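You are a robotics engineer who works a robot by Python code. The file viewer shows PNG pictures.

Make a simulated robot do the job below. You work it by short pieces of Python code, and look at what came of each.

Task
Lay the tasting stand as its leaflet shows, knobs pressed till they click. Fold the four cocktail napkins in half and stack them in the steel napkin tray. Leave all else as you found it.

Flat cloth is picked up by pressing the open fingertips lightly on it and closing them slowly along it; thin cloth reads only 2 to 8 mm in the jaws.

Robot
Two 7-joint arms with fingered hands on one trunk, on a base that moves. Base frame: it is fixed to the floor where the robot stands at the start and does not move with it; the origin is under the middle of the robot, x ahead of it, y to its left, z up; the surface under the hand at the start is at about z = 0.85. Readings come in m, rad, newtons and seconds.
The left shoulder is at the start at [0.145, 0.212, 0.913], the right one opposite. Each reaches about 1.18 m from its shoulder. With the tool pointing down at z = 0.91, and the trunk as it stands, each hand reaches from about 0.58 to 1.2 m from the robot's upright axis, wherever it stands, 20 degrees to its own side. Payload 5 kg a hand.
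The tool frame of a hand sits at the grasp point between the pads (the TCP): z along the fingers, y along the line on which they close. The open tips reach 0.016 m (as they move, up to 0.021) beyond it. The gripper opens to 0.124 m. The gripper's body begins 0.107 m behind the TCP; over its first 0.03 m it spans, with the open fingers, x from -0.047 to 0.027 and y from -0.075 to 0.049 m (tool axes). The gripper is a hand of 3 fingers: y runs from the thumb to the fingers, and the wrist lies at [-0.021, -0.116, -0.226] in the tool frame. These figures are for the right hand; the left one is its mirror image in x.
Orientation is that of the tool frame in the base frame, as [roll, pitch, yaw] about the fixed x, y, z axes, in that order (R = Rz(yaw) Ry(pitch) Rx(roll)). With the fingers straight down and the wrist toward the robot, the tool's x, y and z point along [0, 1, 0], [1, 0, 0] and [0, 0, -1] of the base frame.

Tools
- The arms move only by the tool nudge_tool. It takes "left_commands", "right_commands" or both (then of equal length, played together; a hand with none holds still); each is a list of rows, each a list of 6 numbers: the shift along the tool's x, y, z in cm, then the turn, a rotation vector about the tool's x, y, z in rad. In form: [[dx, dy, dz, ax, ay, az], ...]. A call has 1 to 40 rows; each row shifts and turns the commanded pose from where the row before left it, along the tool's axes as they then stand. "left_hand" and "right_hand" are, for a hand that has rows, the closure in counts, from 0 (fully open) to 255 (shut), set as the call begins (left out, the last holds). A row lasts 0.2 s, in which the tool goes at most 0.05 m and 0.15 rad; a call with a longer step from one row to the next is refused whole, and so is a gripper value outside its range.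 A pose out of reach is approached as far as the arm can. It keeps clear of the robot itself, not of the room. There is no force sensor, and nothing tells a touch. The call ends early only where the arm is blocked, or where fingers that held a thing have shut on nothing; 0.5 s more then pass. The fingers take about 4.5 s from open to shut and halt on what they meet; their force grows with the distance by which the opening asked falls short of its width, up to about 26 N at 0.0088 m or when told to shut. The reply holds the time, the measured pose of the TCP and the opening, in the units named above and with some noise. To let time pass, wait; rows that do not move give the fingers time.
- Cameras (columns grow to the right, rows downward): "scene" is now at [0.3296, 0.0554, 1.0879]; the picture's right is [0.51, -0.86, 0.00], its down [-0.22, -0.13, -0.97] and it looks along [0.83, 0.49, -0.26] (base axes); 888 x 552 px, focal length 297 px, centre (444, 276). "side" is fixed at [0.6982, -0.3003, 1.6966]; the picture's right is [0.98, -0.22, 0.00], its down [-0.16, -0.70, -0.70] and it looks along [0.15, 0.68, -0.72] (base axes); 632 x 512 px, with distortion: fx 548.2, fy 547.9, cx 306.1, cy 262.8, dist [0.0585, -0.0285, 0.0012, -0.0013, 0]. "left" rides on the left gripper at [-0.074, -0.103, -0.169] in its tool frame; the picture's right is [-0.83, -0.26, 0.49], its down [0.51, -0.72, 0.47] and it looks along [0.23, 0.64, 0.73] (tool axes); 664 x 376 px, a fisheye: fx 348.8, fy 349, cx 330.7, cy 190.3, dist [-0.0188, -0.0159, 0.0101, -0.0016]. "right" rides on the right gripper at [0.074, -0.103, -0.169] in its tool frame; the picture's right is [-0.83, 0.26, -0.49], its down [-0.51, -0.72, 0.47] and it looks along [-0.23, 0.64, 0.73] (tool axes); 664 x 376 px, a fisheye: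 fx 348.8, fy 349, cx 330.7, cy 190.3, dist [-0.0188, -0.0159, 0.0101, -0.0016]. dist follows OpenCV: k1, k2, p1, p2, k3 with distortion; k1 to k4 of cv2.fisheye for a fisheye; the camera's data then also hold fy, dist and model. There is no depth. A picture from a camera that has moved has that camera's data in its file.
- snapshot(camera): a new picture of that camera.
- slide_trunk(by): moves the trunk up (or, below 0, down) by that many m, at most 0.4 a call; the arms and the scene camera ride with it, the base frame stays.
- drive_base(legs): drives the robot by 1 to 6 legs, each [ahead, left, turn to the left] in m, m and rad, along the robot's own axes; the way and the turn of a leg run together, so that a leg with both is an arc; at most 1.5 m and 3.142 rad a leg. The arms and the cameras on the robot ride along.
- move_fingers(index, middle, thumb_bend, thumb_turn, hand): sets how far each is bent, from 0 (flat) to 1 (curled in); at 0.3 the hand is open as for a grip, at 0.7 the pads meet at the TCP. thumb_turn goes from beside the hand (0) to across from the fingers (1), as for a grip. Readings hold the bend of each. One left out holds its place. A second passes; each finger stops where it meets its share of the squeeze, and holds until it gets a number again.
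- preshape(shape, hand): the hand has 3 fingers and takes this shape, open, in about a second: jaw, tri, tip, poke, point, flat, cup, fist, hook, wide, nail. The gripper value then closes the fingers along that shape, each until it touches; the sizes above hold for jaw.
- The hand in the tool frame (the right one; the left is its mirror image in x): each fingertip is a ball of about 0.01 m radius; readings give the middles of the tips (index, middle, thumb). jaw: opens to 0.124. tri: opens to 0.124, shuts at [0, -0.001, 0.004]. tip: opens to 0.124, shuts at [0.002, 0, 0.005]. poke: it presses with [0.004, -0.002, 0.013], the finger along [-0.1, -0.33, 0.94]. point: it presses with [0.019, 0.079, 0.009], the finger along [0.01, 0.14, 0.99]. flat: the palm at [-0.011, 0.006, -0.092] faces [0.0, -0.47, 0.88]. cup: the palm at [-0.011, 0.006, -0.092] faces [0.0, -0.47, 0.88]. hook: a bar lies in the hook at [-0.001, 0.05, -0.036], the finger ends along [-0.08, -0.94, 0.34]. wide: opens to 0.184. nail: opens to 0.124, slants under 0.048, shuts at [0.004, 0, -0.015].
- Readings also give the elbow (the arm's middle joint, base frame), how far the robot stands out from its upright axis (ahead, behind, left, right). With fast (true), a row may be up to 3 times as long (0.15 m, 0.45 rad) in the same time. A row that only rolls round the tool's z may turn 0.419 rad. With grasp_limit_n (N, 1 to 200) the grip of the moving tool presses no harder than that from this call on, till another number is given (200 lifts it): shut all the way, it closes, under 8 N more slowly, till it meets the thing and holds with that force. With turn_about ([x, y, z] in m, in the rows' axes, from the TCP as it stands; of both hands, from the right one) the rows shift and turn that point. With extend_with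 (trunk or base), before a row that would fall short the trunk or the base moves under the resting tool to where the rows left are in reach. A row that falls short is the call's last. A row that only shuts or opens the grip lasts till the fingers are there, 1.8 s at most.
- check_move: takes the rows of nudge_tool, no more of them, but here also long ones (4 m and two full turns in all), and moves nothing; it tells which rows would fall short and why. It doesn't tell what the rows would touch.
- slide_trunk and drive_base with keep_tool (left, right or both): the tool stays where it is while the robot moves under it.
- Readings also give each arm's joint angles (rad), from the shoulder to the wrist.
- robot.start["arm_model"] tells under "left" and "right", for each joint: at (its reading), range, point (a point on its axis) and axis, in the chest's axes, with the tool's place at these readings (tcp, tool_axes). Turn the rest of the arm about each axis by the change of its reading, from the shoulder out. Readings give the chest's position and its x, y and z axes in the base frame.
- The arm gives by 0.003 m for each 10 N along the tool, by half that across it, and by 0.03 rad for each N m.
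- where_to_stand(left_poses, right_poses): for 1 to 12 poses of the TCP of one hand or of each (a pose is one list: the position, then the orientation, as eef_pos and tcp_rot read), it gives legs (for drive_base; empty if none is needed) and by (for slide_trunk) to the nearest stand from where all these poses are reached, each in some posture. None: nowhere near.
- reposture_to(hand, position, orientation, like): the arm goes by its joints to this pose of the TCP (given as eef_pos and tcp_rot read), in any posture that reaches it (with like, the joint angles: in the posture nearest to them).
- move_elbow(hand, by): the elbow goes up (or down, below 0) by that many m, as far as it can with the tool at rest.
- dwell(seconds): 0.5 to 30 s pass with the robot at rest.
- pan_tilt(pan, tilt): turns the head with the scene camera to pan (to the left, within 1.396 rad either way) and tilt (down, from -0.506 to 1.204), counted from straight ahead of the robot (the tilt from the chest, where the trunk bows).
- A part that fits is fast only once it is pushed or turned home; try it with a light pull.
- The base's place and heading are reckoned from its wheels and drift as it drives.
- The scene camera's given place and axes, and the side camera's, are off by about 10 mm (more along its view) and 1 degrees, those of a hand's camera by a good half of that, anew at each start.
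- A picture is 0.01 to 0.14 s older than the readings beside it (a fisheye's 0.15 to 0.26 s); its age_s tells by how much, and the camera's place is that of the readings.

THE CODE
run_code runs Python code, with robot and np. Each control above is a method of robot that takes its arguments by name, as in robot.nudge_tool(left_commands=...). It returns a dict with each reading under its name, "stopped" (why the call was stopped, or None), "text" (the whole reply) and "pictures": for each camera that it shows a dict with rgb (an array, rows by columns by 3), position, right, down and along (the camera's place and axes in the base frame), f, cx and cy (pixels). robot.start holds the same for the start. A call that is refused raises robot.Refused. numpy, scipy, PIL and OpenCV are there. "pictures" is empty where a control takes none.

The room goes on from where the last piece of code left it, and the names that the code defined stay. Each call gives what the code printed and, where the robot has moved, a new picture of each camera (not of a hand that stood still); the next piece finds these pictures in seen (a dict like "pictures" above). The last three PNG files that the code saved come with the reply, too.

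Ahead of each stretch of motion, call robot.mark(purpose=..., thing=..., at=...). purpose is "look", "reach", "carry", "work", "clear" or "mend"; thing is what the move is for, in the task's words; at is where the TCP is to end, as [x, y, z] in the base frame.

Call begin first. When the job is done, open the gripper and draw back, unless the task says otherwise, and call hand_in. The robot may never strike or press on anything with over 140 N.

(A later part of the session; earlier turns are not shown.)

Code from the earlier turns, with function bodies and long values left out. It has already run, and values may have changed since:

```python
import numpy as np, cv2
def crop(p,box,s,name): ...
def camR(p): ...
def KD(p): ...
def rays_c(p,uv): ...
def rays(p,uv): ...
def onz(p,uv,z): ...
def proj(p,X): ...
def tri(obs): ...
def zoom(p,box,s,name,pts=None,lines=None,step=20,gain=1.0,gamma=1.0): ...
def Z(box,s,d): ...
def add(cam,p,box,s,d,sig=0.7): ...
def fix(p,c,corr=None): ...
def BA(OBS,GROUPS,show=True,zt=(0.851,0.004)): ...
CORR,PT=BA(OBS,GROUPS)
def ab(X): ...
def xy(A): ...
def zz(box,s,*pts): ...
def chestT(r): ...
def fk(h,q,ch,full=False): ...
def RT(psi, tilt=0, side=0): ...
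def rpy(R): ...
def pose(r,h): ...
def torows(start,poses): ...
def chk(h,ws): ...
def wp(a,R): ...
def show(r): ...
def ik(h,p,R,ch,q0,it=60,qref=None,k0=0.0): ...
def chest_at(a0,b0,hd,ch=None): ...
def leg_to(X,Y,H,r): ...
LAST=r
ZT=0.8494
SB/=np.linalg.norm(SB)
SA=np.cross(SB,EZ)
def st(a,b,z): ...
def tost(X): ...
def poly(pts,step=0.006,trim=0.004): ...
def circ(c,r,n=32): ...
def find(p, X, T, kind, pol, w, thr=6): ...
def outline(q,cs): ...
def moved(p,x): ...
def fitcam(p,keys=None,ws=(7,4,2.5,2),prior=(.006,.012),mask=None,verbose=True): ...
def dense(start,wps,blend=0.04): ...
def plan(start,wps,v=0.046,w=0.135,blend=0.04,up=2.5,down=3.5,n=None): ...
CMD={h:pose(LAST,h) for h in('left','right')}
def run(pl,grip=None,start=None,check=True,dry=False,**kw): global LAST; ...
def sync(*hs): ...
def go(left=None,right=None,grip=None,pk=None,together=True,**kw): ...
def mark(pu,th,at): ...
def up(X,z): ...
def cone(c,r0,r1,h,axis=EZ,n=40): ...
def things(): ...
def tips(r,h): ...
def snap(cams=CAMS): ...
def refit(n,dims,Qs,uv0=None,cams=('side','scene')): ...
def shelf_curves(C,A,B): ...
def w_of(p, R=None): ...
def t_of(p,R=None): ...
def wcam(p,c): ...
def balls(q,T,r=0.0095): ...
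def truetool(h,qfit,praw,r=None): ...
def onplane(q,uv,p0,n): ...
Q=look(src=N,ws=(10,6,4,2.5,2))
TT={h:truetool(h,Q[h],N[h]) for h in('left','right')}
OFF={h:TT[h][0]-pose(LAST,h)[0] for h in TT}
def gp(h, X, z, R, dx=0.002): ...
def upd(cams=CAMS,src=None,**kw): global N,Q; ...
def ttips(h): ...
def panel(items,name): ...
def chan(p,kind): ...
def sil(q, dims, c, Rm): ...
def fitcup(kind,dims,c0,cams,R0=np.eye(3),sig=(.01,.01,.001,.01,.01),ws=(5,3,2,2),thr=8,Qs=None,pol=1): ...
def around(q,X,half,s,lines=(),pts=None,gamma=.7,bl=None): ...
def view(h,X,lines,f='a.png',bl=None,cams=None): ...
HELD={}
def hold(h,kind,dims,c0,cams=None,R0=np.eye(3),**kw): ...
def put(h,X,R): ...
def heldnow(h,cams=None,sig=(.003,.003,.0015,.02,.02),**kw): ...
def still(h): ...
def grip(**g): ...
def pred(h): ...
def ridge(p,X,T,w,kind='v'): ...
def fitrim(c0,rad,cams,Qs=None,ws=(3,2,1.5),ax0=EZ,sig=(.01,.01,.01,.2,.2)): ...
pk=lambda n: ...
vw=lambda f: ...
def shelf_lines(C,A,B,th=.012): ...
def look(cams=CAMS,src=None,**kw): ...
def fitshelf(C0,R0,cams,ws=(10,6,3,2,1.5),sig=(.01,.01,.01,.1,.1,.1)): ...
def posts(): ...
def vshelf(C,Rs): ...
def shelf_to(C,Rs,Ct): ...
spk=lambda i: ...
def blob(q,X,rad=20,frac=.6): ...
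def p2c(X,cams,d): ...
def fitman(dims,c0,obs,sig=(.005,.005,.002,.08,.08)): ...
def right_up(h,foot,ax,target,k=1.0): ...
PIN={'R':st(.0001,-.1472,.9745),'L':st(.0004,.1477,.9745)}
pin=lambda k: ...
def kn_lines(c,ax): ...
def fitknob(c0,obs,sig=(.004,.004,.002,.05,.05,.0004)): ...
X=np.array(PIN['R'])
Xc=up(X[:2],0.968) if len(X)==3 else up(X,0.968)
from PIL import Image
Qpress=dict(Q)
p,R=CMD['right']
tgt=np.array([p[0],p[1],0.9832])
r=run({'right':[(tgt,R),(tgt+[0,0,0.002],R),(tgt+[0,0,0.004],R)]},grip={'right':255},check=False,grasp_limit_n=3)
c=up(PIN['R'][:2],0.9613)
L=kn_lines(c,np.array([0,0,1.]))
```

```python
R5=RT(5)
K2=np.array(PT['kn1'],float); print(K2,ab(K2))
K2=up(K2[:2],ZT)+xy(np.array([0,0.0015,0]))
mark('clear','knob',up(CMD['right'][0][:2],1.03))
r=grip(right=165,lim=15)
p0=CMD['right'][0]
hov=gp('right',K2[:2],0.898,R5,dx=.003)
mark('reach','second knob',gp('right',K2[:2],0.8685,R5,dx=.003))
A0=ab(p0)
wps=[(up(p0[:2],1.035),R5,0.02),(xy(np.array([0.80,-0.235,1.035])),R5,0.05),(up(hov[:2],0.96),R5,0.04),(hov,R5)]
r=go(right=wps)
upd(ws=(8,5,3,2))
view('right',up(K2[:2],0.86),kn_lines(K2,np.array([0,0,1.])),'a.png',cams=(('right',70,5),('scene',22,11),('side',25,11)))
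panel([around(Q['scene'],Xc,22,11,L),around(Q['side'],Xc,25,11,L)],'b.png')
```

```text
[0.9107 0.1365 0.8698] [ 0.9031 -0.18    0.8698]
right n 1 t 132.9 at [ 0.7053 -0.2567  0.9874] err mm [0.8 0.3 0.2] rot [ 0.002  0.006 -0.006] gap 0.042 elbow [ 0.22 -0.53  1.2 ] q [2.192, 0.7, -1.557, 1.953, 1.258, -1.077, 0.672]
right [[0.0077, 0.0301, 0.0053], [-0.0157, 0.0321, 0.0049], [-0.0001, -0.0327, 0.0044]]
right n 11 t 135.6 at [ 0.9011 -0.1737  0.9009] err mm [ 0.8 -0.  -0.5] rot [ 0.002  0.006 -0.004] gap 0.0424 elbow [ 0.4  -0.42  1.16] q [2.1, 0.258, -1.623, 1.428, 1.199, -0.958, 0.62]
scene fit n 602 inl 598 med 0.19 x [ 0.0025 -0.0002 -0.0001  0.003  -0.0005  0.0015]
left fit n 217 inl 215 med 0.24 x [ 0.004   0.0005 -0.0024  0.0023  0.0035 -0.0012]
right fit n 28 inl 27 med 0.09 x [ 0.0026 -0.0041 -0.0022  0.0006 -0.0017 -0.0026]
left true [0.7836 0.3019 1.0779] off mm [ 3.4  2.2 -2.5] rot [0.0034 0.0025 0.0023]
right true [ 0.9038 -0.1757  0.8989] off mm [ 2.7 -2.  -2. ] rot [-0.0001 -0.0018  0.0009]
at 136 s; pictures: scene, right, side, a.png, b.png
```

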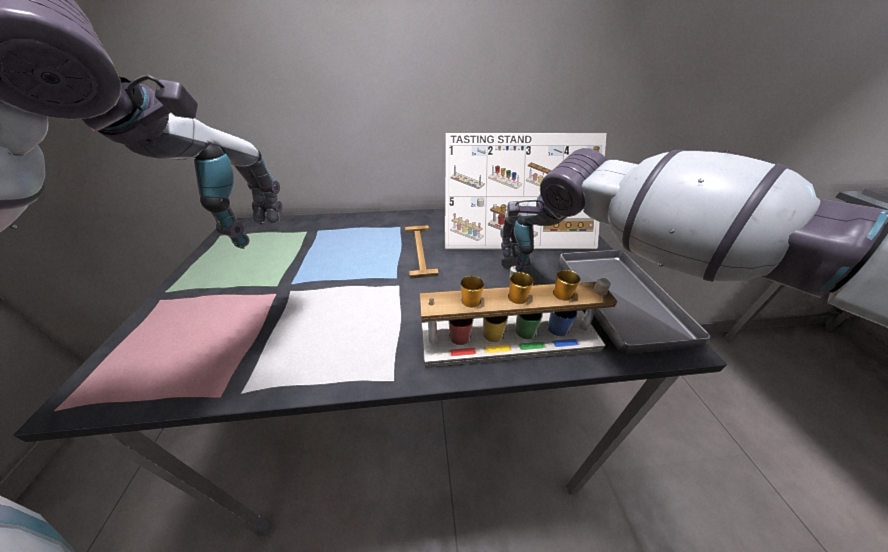

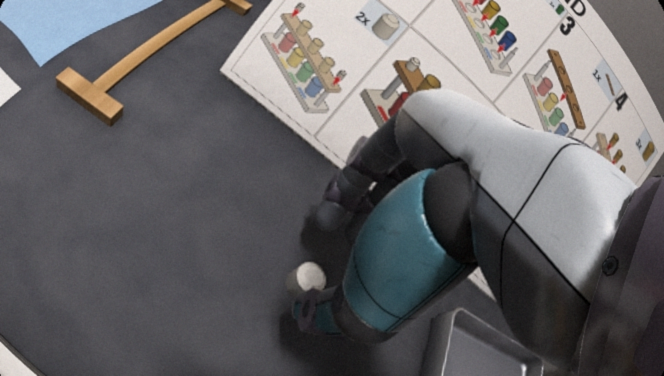

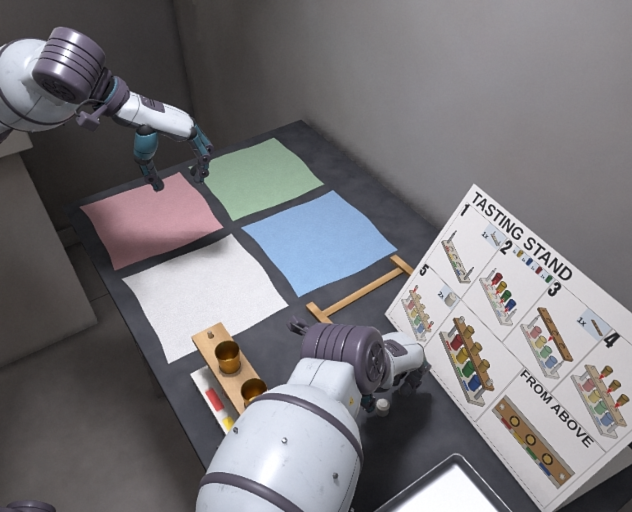

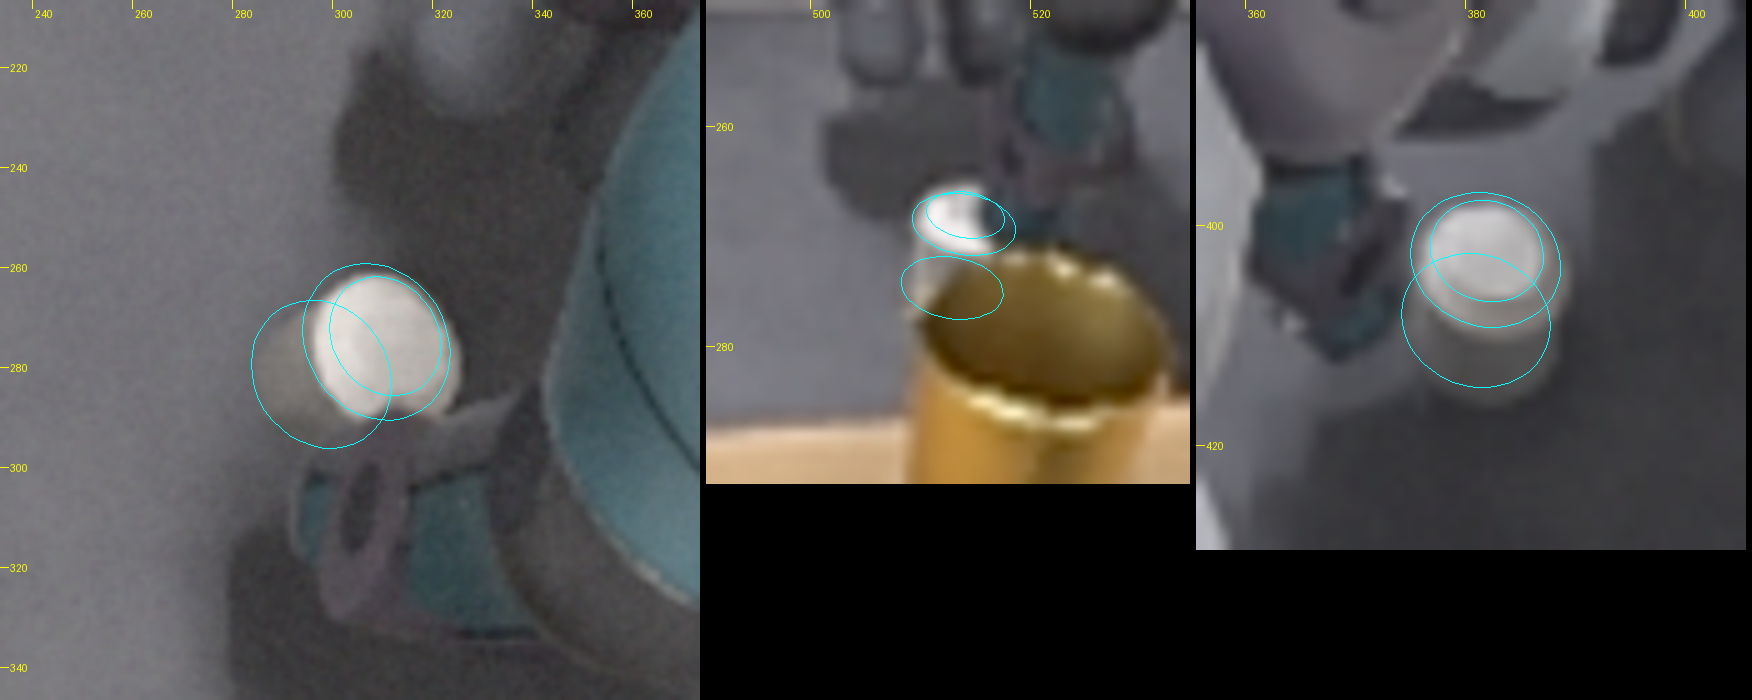

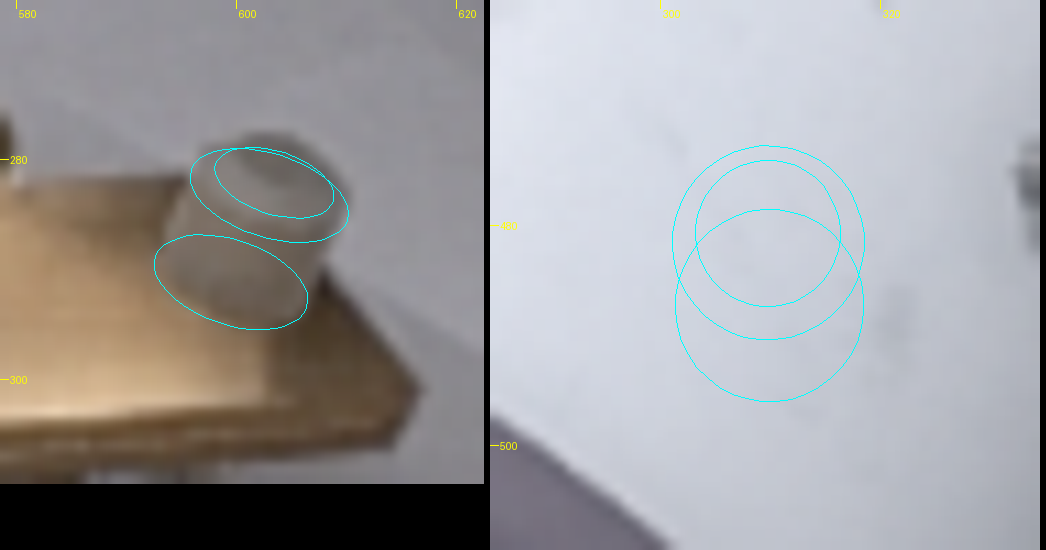

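```python
K2=K2+xy(np.array([0.0,-0.0015,0]))
tg=gp('right',K2[:2],0.8685,R5,dx=.003)
mark('reach','second knob',tg)
r=go(right=[(tg,R5)],pk=dict(v=0.02))
r=grip(right=255,lim=15)
upd(ws=(8,5,3,2))
view('right',up(K2[:2],0.86),kn_lines(K2,np.array([0,0,1.])),'a.png',cams=(('right',70,5),('scene',22,11),('side',25,11)))
print(TT['right'][1].T@(K2-TT['right'][0]))
```

```text
right n 5 t 136.9 at [ 0.9019 -0.1756  0.87  ] err mm [ 0.8 -0.6 -0.5] rot [ 0.002  0.006 -0.004] gap 0.0424 elbow [ 0.4  -0.42  1.14] q [2.059, 0.255, -1.63, 1.414, 1.162, -0.934, 0.623]
right n 1 t 138.6 at [ 0.9019 -0.1756  0.8701] err mm [ 0.8 -0.6 -0.4] rot [ 0.002  0.006 -0.004] gap 0.0134 elbow [ 0.4  -0.42  1.14] q [2.061, 0.255, -1.632, 1.414, 1.162, -0.934, 0.623]
right [[0.0088, 0.0152, 0.0037], [-0.0157, 0.0146, 0.0049], [0.0012, -0.0169, 0.0029]]
scene fit n 604 inl 598 med 0.18 x [ 0.0024 -0.0002 -0.      0.0031 -0.0005  0.0015]
left fit n 217 inl 215 med 0.23 x [ 0.004   0.0008 -0.0022  0.0022  0.0032 -0.0012]
right fit n 15 inl 14 med 0.07 x [ 0.0022 -0.0043 -0.0022  0.0017 -0.0044 -0.0023]
left true [0.7837 0.3021 1.0778] off mm [ 3.5  2.5 -2.3] rot [0.0031 0.0023 0.0023]
right true [ 0.9047 -0.1775  0.8684] off mm [ 2.8 -1.9 -1.7] rot [ 0.0001 -0.0047  0.0012]
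[-0.0024 -0.0018  0.019 ]
at 139 s; pictures: scene, right, side, a.png
```

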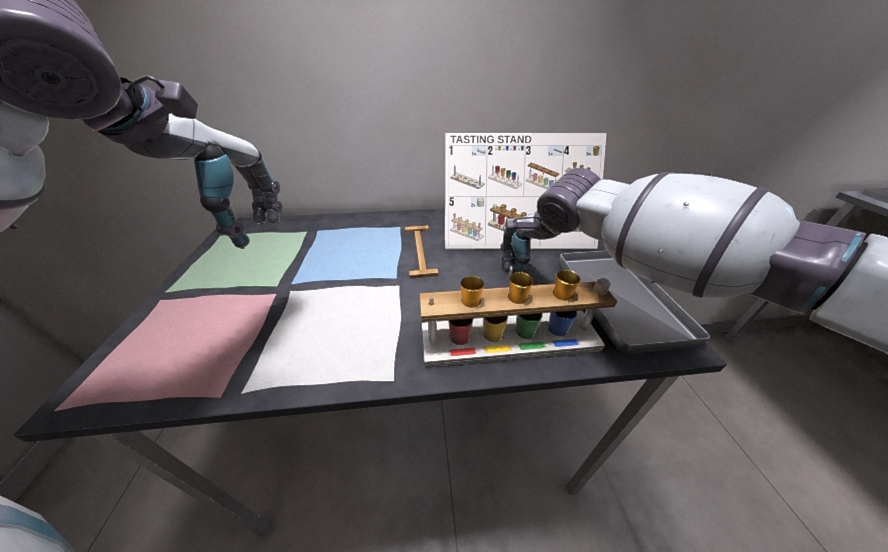

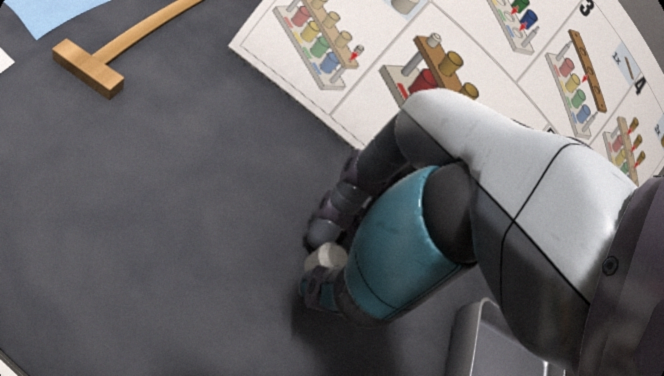

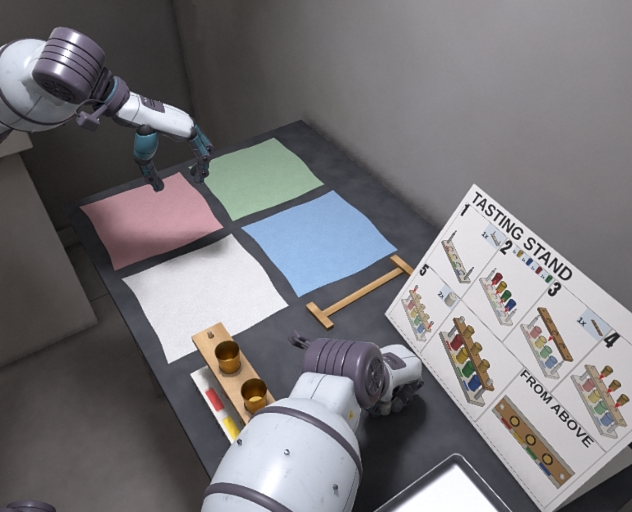

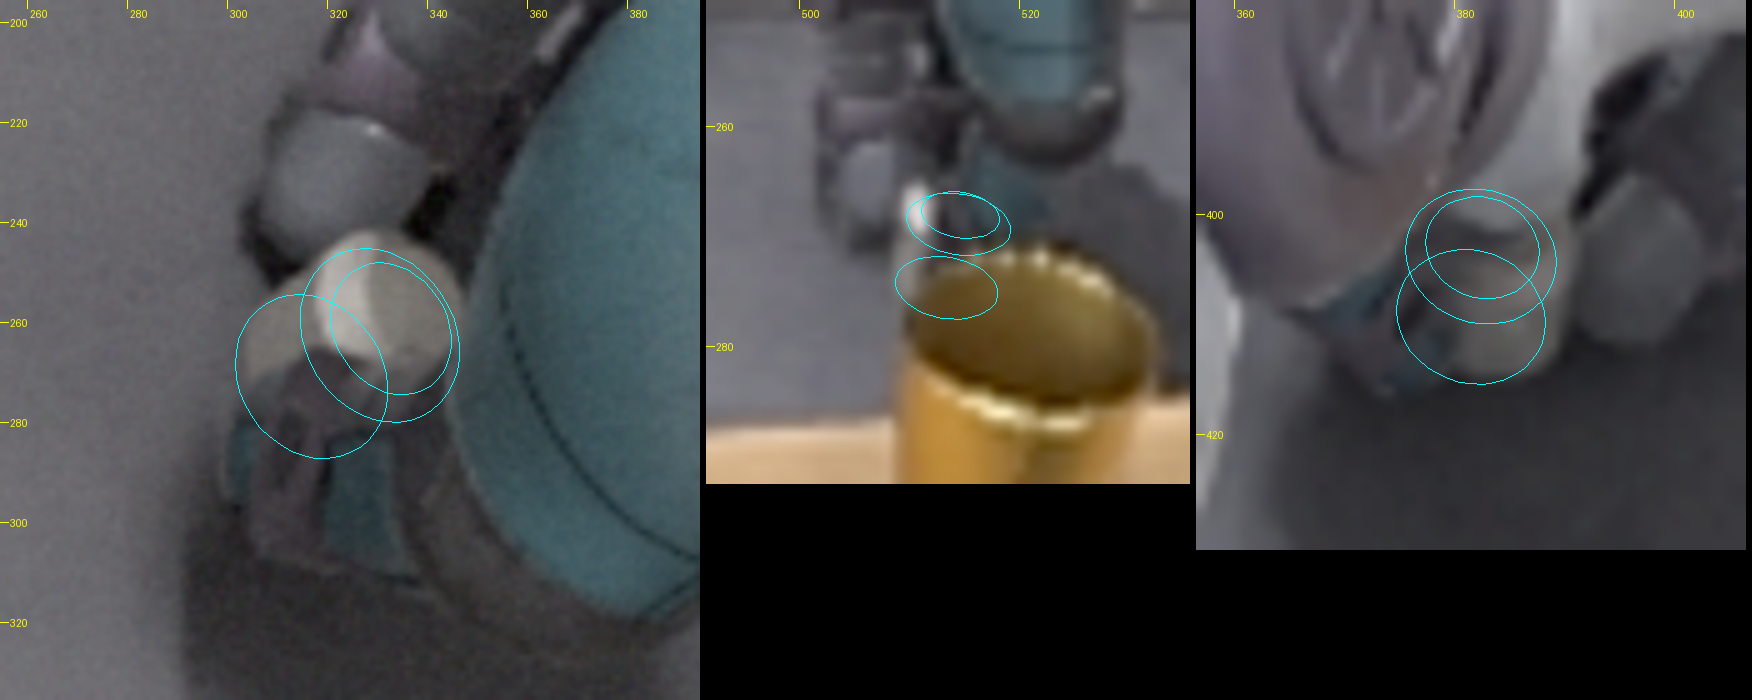

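```python
HELD['right']=('knob',(0.0113,0.0113,0.0205),np.array([-0.0038,0.0010,0.0188]),np.diag([1.,-1,-1]))
OFF['right']=xy(np.array([0.0036,-0.0015,-0.0028]))
PL=np.array(PIN['L']); print(ab(PL))
tg=put('right',up(PL[:2],0.985),R5)
mark('carry','second knob',put('right',up(PL[:2],0.9613),R5))
p0=CMD['right'][0]
wps=[(up(p0[:2],0.95),R5,0.04),(xy(np.array([0.80,-0.02,1.04])),R5,0.05),(up(tg[:2],1.035),R5,0.02),(tg,R5)]
r=go(right=wps)
upd(ws=(8,5,3,2))
c,Rk=pred('right'); print('foot',tost(c),'pin',tost(PL))
L=kn_lines(c,Rk[:,2])+cone(up(PL[:2],0.9613),.005,.005,.0132)
Xl=up(PL[:2],0.98)
panel([around(Q['right'],Xl,60,6,L),around(Q['scene'],Xl,22,11,L),around(Q['side'],Xl,28,11,L)],'a.png')
panel([around(Q['right'],Xl,60,6,[]),around(Q['scene'],Xl,22,11,[]),around(Q['side'],Xl,28,11,[])],'b.png')
panel([around(Q['left'],Xl,40,9,L),around(Q['left'],Xl,40,9,[])],'c.png')
```

```text
[0.7036 0.033  0.9745]
right n 12 t 141.4 at [0.7006 0.0383 1.0075] err mm [1.9 0.1 0.9] rot [ 0.004  0.004 -0.006] gap 0.0118 elbow [ 0.41 -0.4   1.24] q [2.276, 0.215, -1.559, 2.046, 1.117, -1.302, 1.248]
scene fit n 577 inl 574 med 0.18 x [ 0.0028 -0.0001 -0.0001  0.0029 -0.0001  0.0013]
left fit n 195 inl 195 med 0.2 x [ 0.0046  0.0009 -0.0021  0.0015  0.004  -0.0014]
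right fit n 250 inl 248 med 0.26 x [ 0.0049 -0.0035 -0.001  -0.0007  0.0036  0.0001]
left true [0.7839 0.3018 1.078 ] off mm [ 3.9  2.2 -2.3] rot [0.0028 0.0033 0.0021]
right true [0.7042 0.0358 1.0061] off mm [ 3.6 -2.5 -1.4] rot [0.0006 0.0037 0.0036]
foot [0.0021 0.1469 0.9873] pin [0.0004 0.1477 0.9745]
at 141 s; pictures: scene, right, side, a.png, b.png, c.png
```

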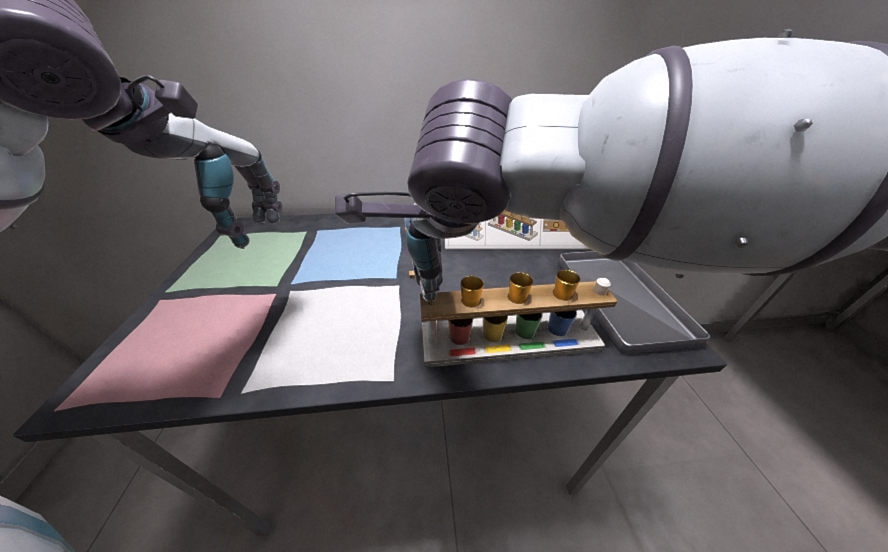

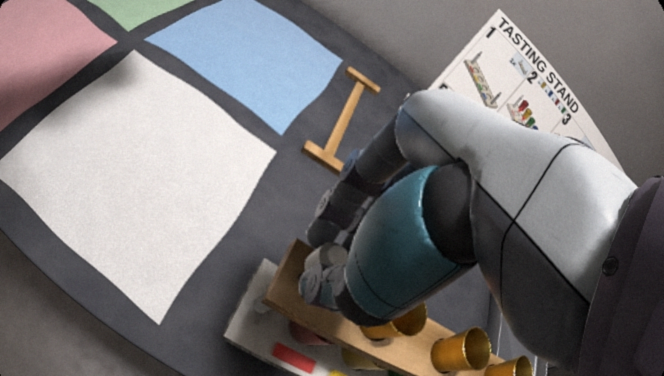

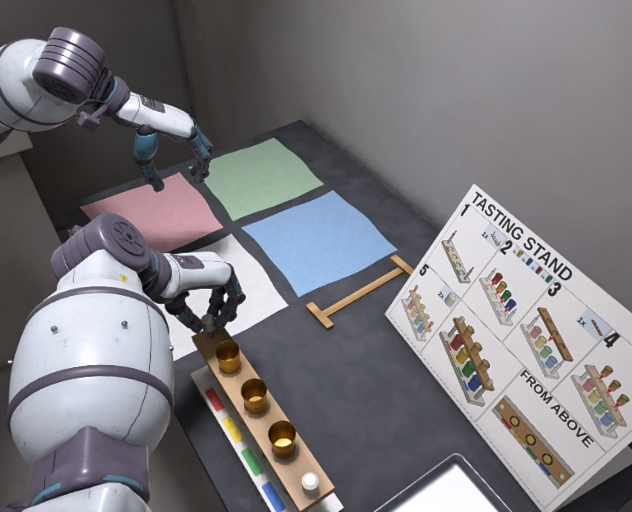

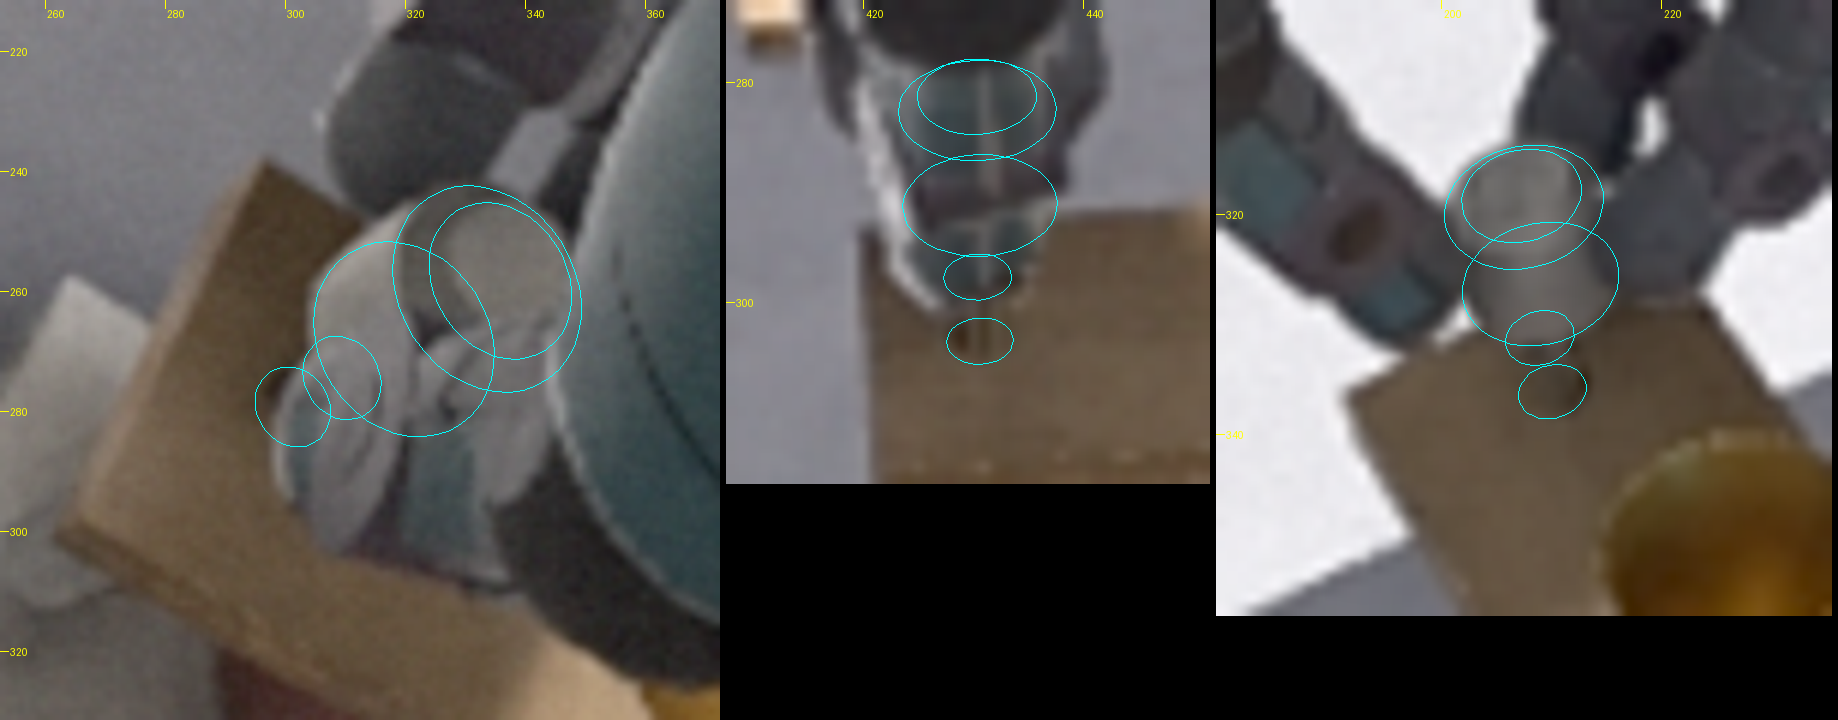

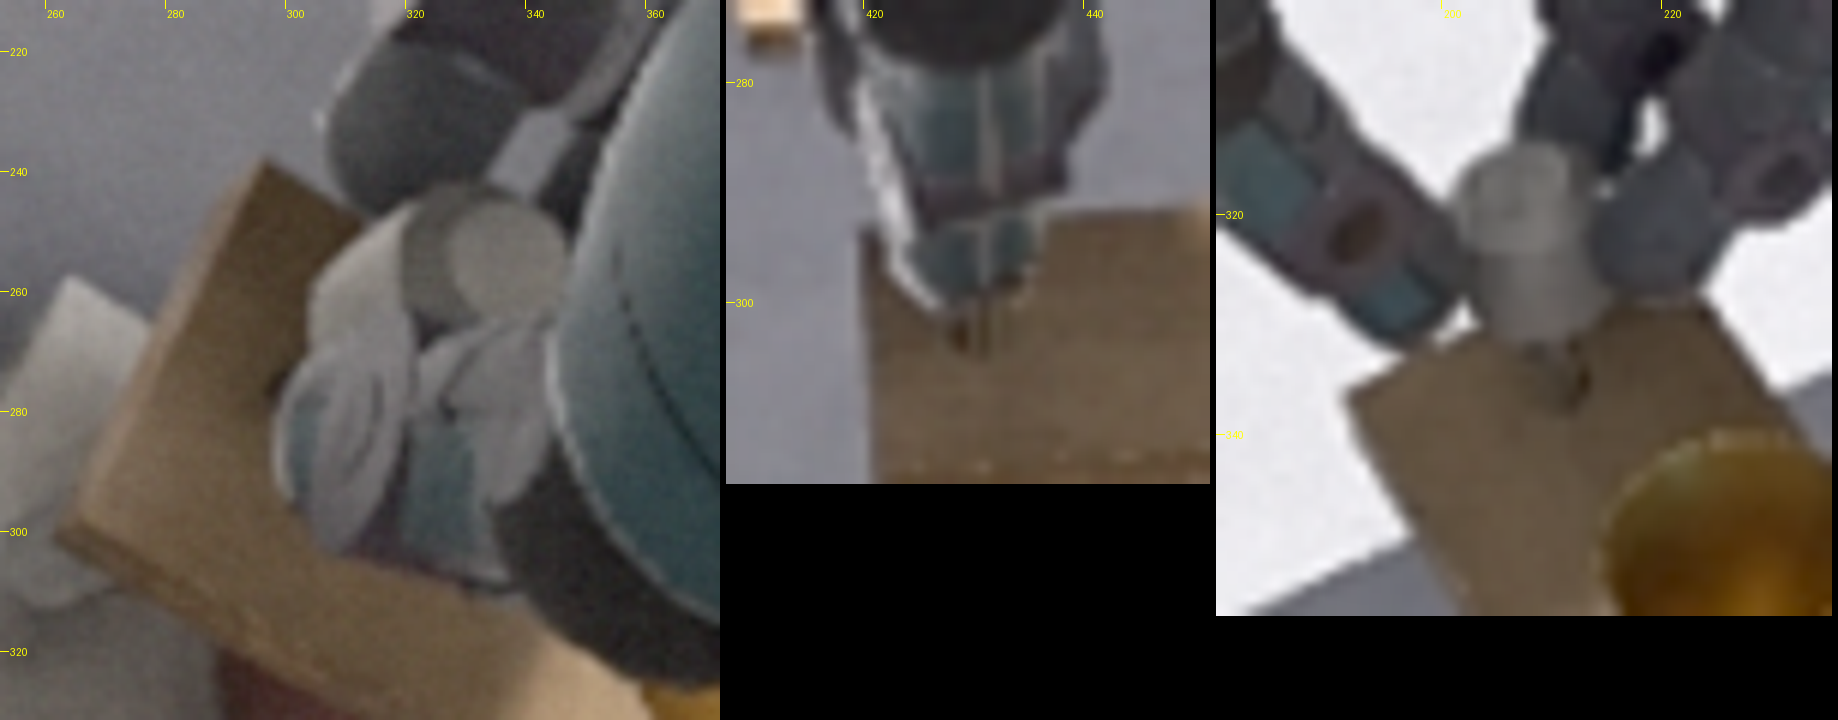

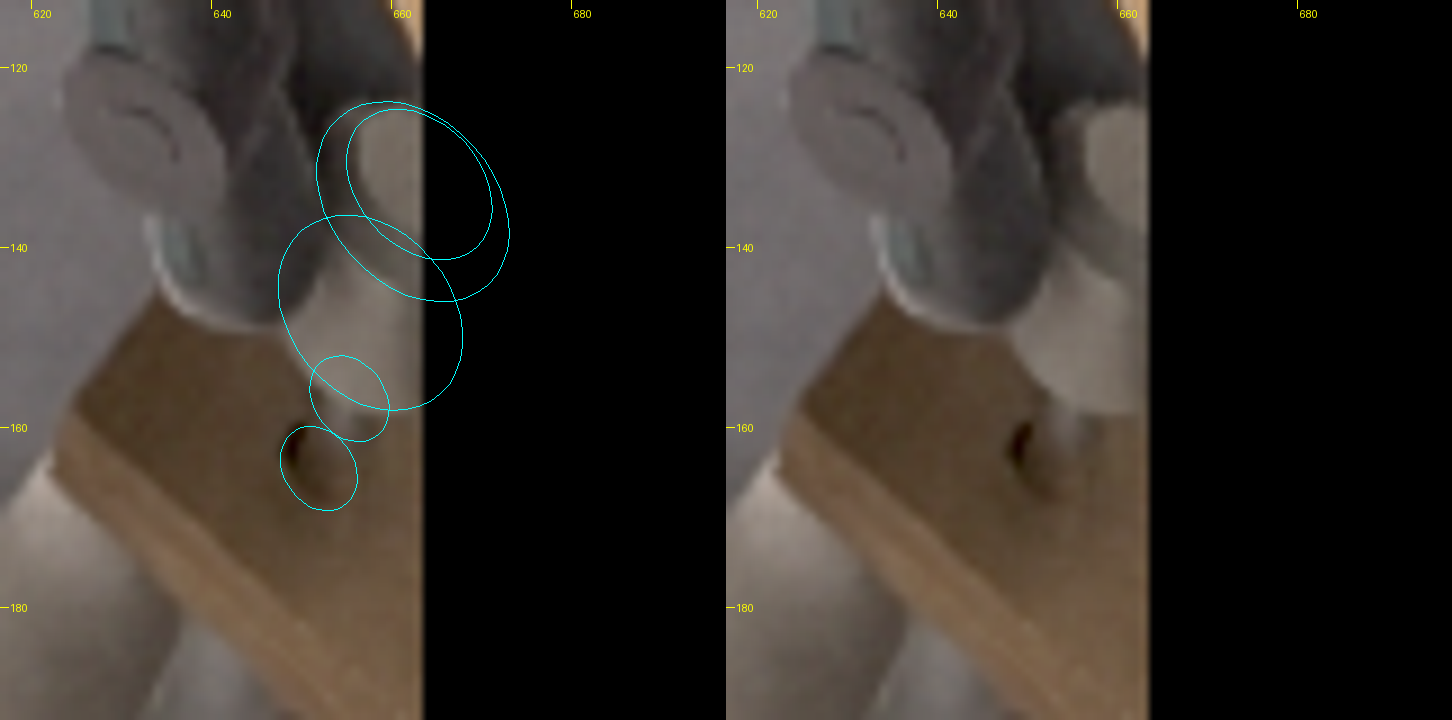

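```python
p0=CMD['right'][0]
p1=p0-0.0014*SA+0.0007*SB
mark('carry','second knob',p1-[0,0,0.019])
r=go(right=[(p1-[0,0,0.006],R5,0.002),(p1-[0,0,0.019],R5)],pk=dict(v=0.008),grip={'right':255},grasp_limit_n=26)
print(r['right_fingertips'])
upd(ws=(8,5,3,2))
c,Rk=pred('right'); print('foot',tost(c),'pin',tost(PL))
L=kn_lines(c,Rk[:,2])+cone(up(PL[:2],0.9613),.005,.005,.0132)
Xl=up(PL[:2],0.975)
panel([around(Q['right'],Xl,60,6,L),around(Q['left'],Xl,35,8,L),around(Q['side'],Xl,28,11,L)],'a.png')
```

```text
right n 6 t 143.0 at [0.6989 0.0399 0.9944] err mm [1.6 1.  6.8] rot [ 0.003  0.001 -0.004] gap 0.0114 elbow [ 0.41 -0.4   1.23] q [2.264, 0.213, -1.581, 2.053, 1.089, -1.29, 1.264]
[[0.0103, 0.0152, 0.0044], [-0.0161, 0.0135, 0.0048], [0.0023, -0.0161, 0.0025]]
scene fit n 558 inl 554 med 0.17 x [ 0.0022  0.0002 -0.      0.0028 -0.0006  0.0013]
left fit n 195 inl 194 med 0.24 x [ 0.0039  0.0012 -0.0018  0.0015  0.0033 -0.0015]
right fit n 244 inl 231 med 0.25 x [ 0.0048 -0.0032 -0.0012 -0.0009  0.0031  0.0004]
left true [0.7827 0.3027 1.0784] off mm [ 3.5  2.7 -2. ] rot [0.0025 0.0026 0.002 ]
right true [0.7026 0.0377 0.9928] off mm [ 3.7 -2.2 -1.6] rot [0.0002 0.0033 0.0039]
foot [0.0006 0.1487 0.974 ] pin [0.0004 0.1477 0.9745]
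at 143 s; pictures: scene, right, side, a.png
```

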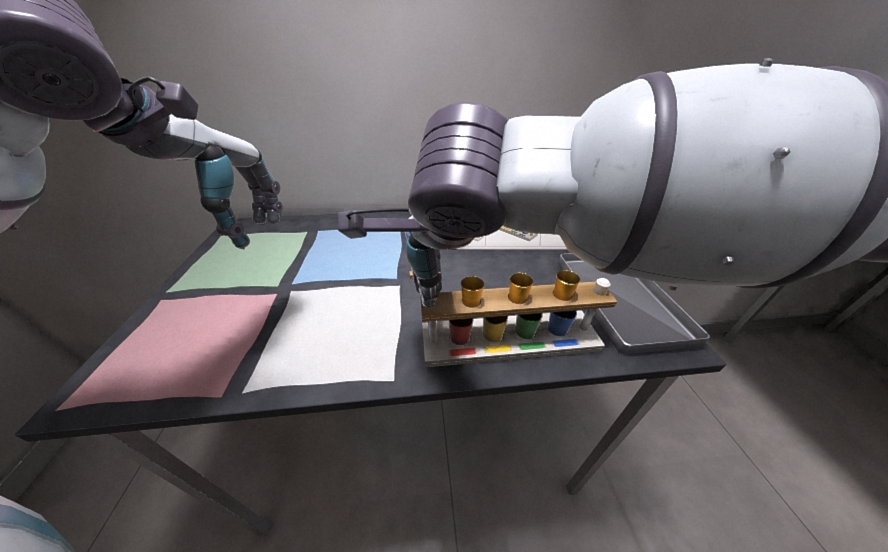

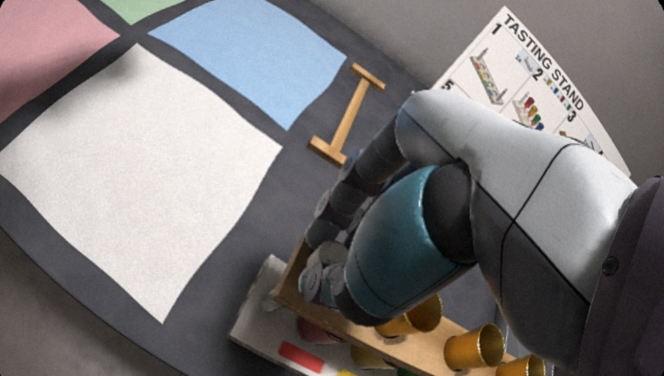

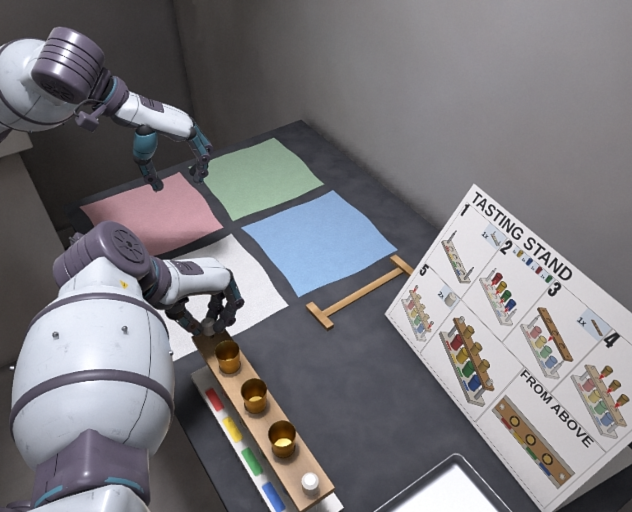

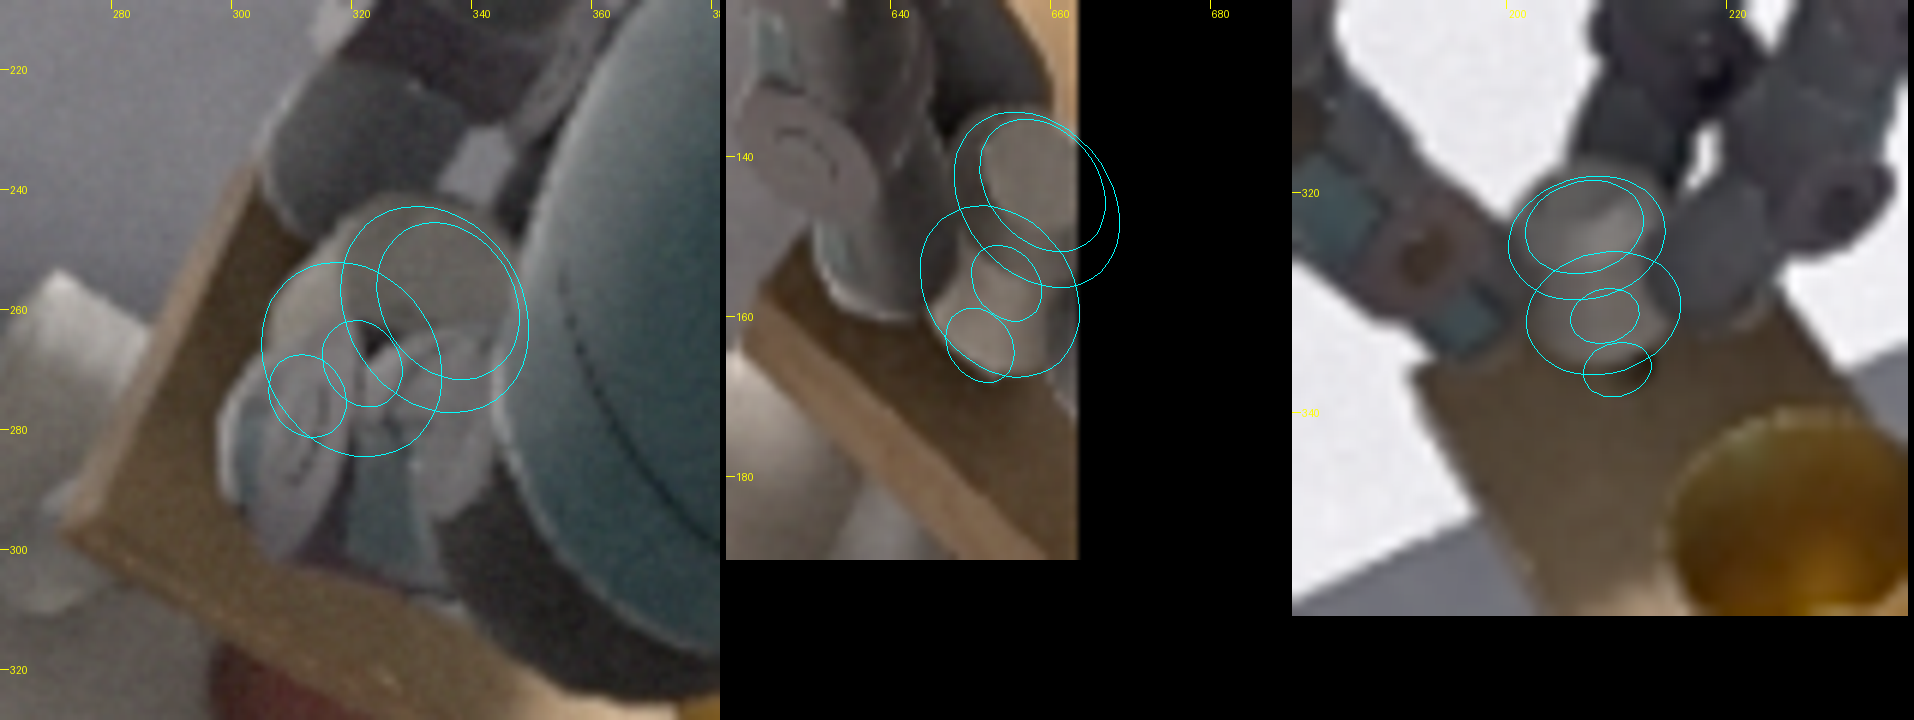

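```python
Qstuck=dict(Q)
Lp=cone(up(PL[:2],0.9613),.0042,.0042,.0132)
Xp=up(PL[:2],0.968)
panel([around(Qpress['scene'],Xp,12,25,Lp),around(Qpress['side'],Xp,12,25,Lp),around(Qpress['left'],Xp,15,20,Lp)],'a.png')
panel([around(Qpress['scene'],Xp,12,25,[]),around(Qpress['side'],Xp,12,25,[]),around(Qpress['left'],Xp,15,20,[])],'b.png')
panel([around(Q['right'],Xl,36,10,[]),around(Q['left'],Xl,25,11,[]),around(Q['side'],Xl,16,19,[])],'c.png')
```

```text
at 143 s; pictures: a.png, b.png, c.png
```

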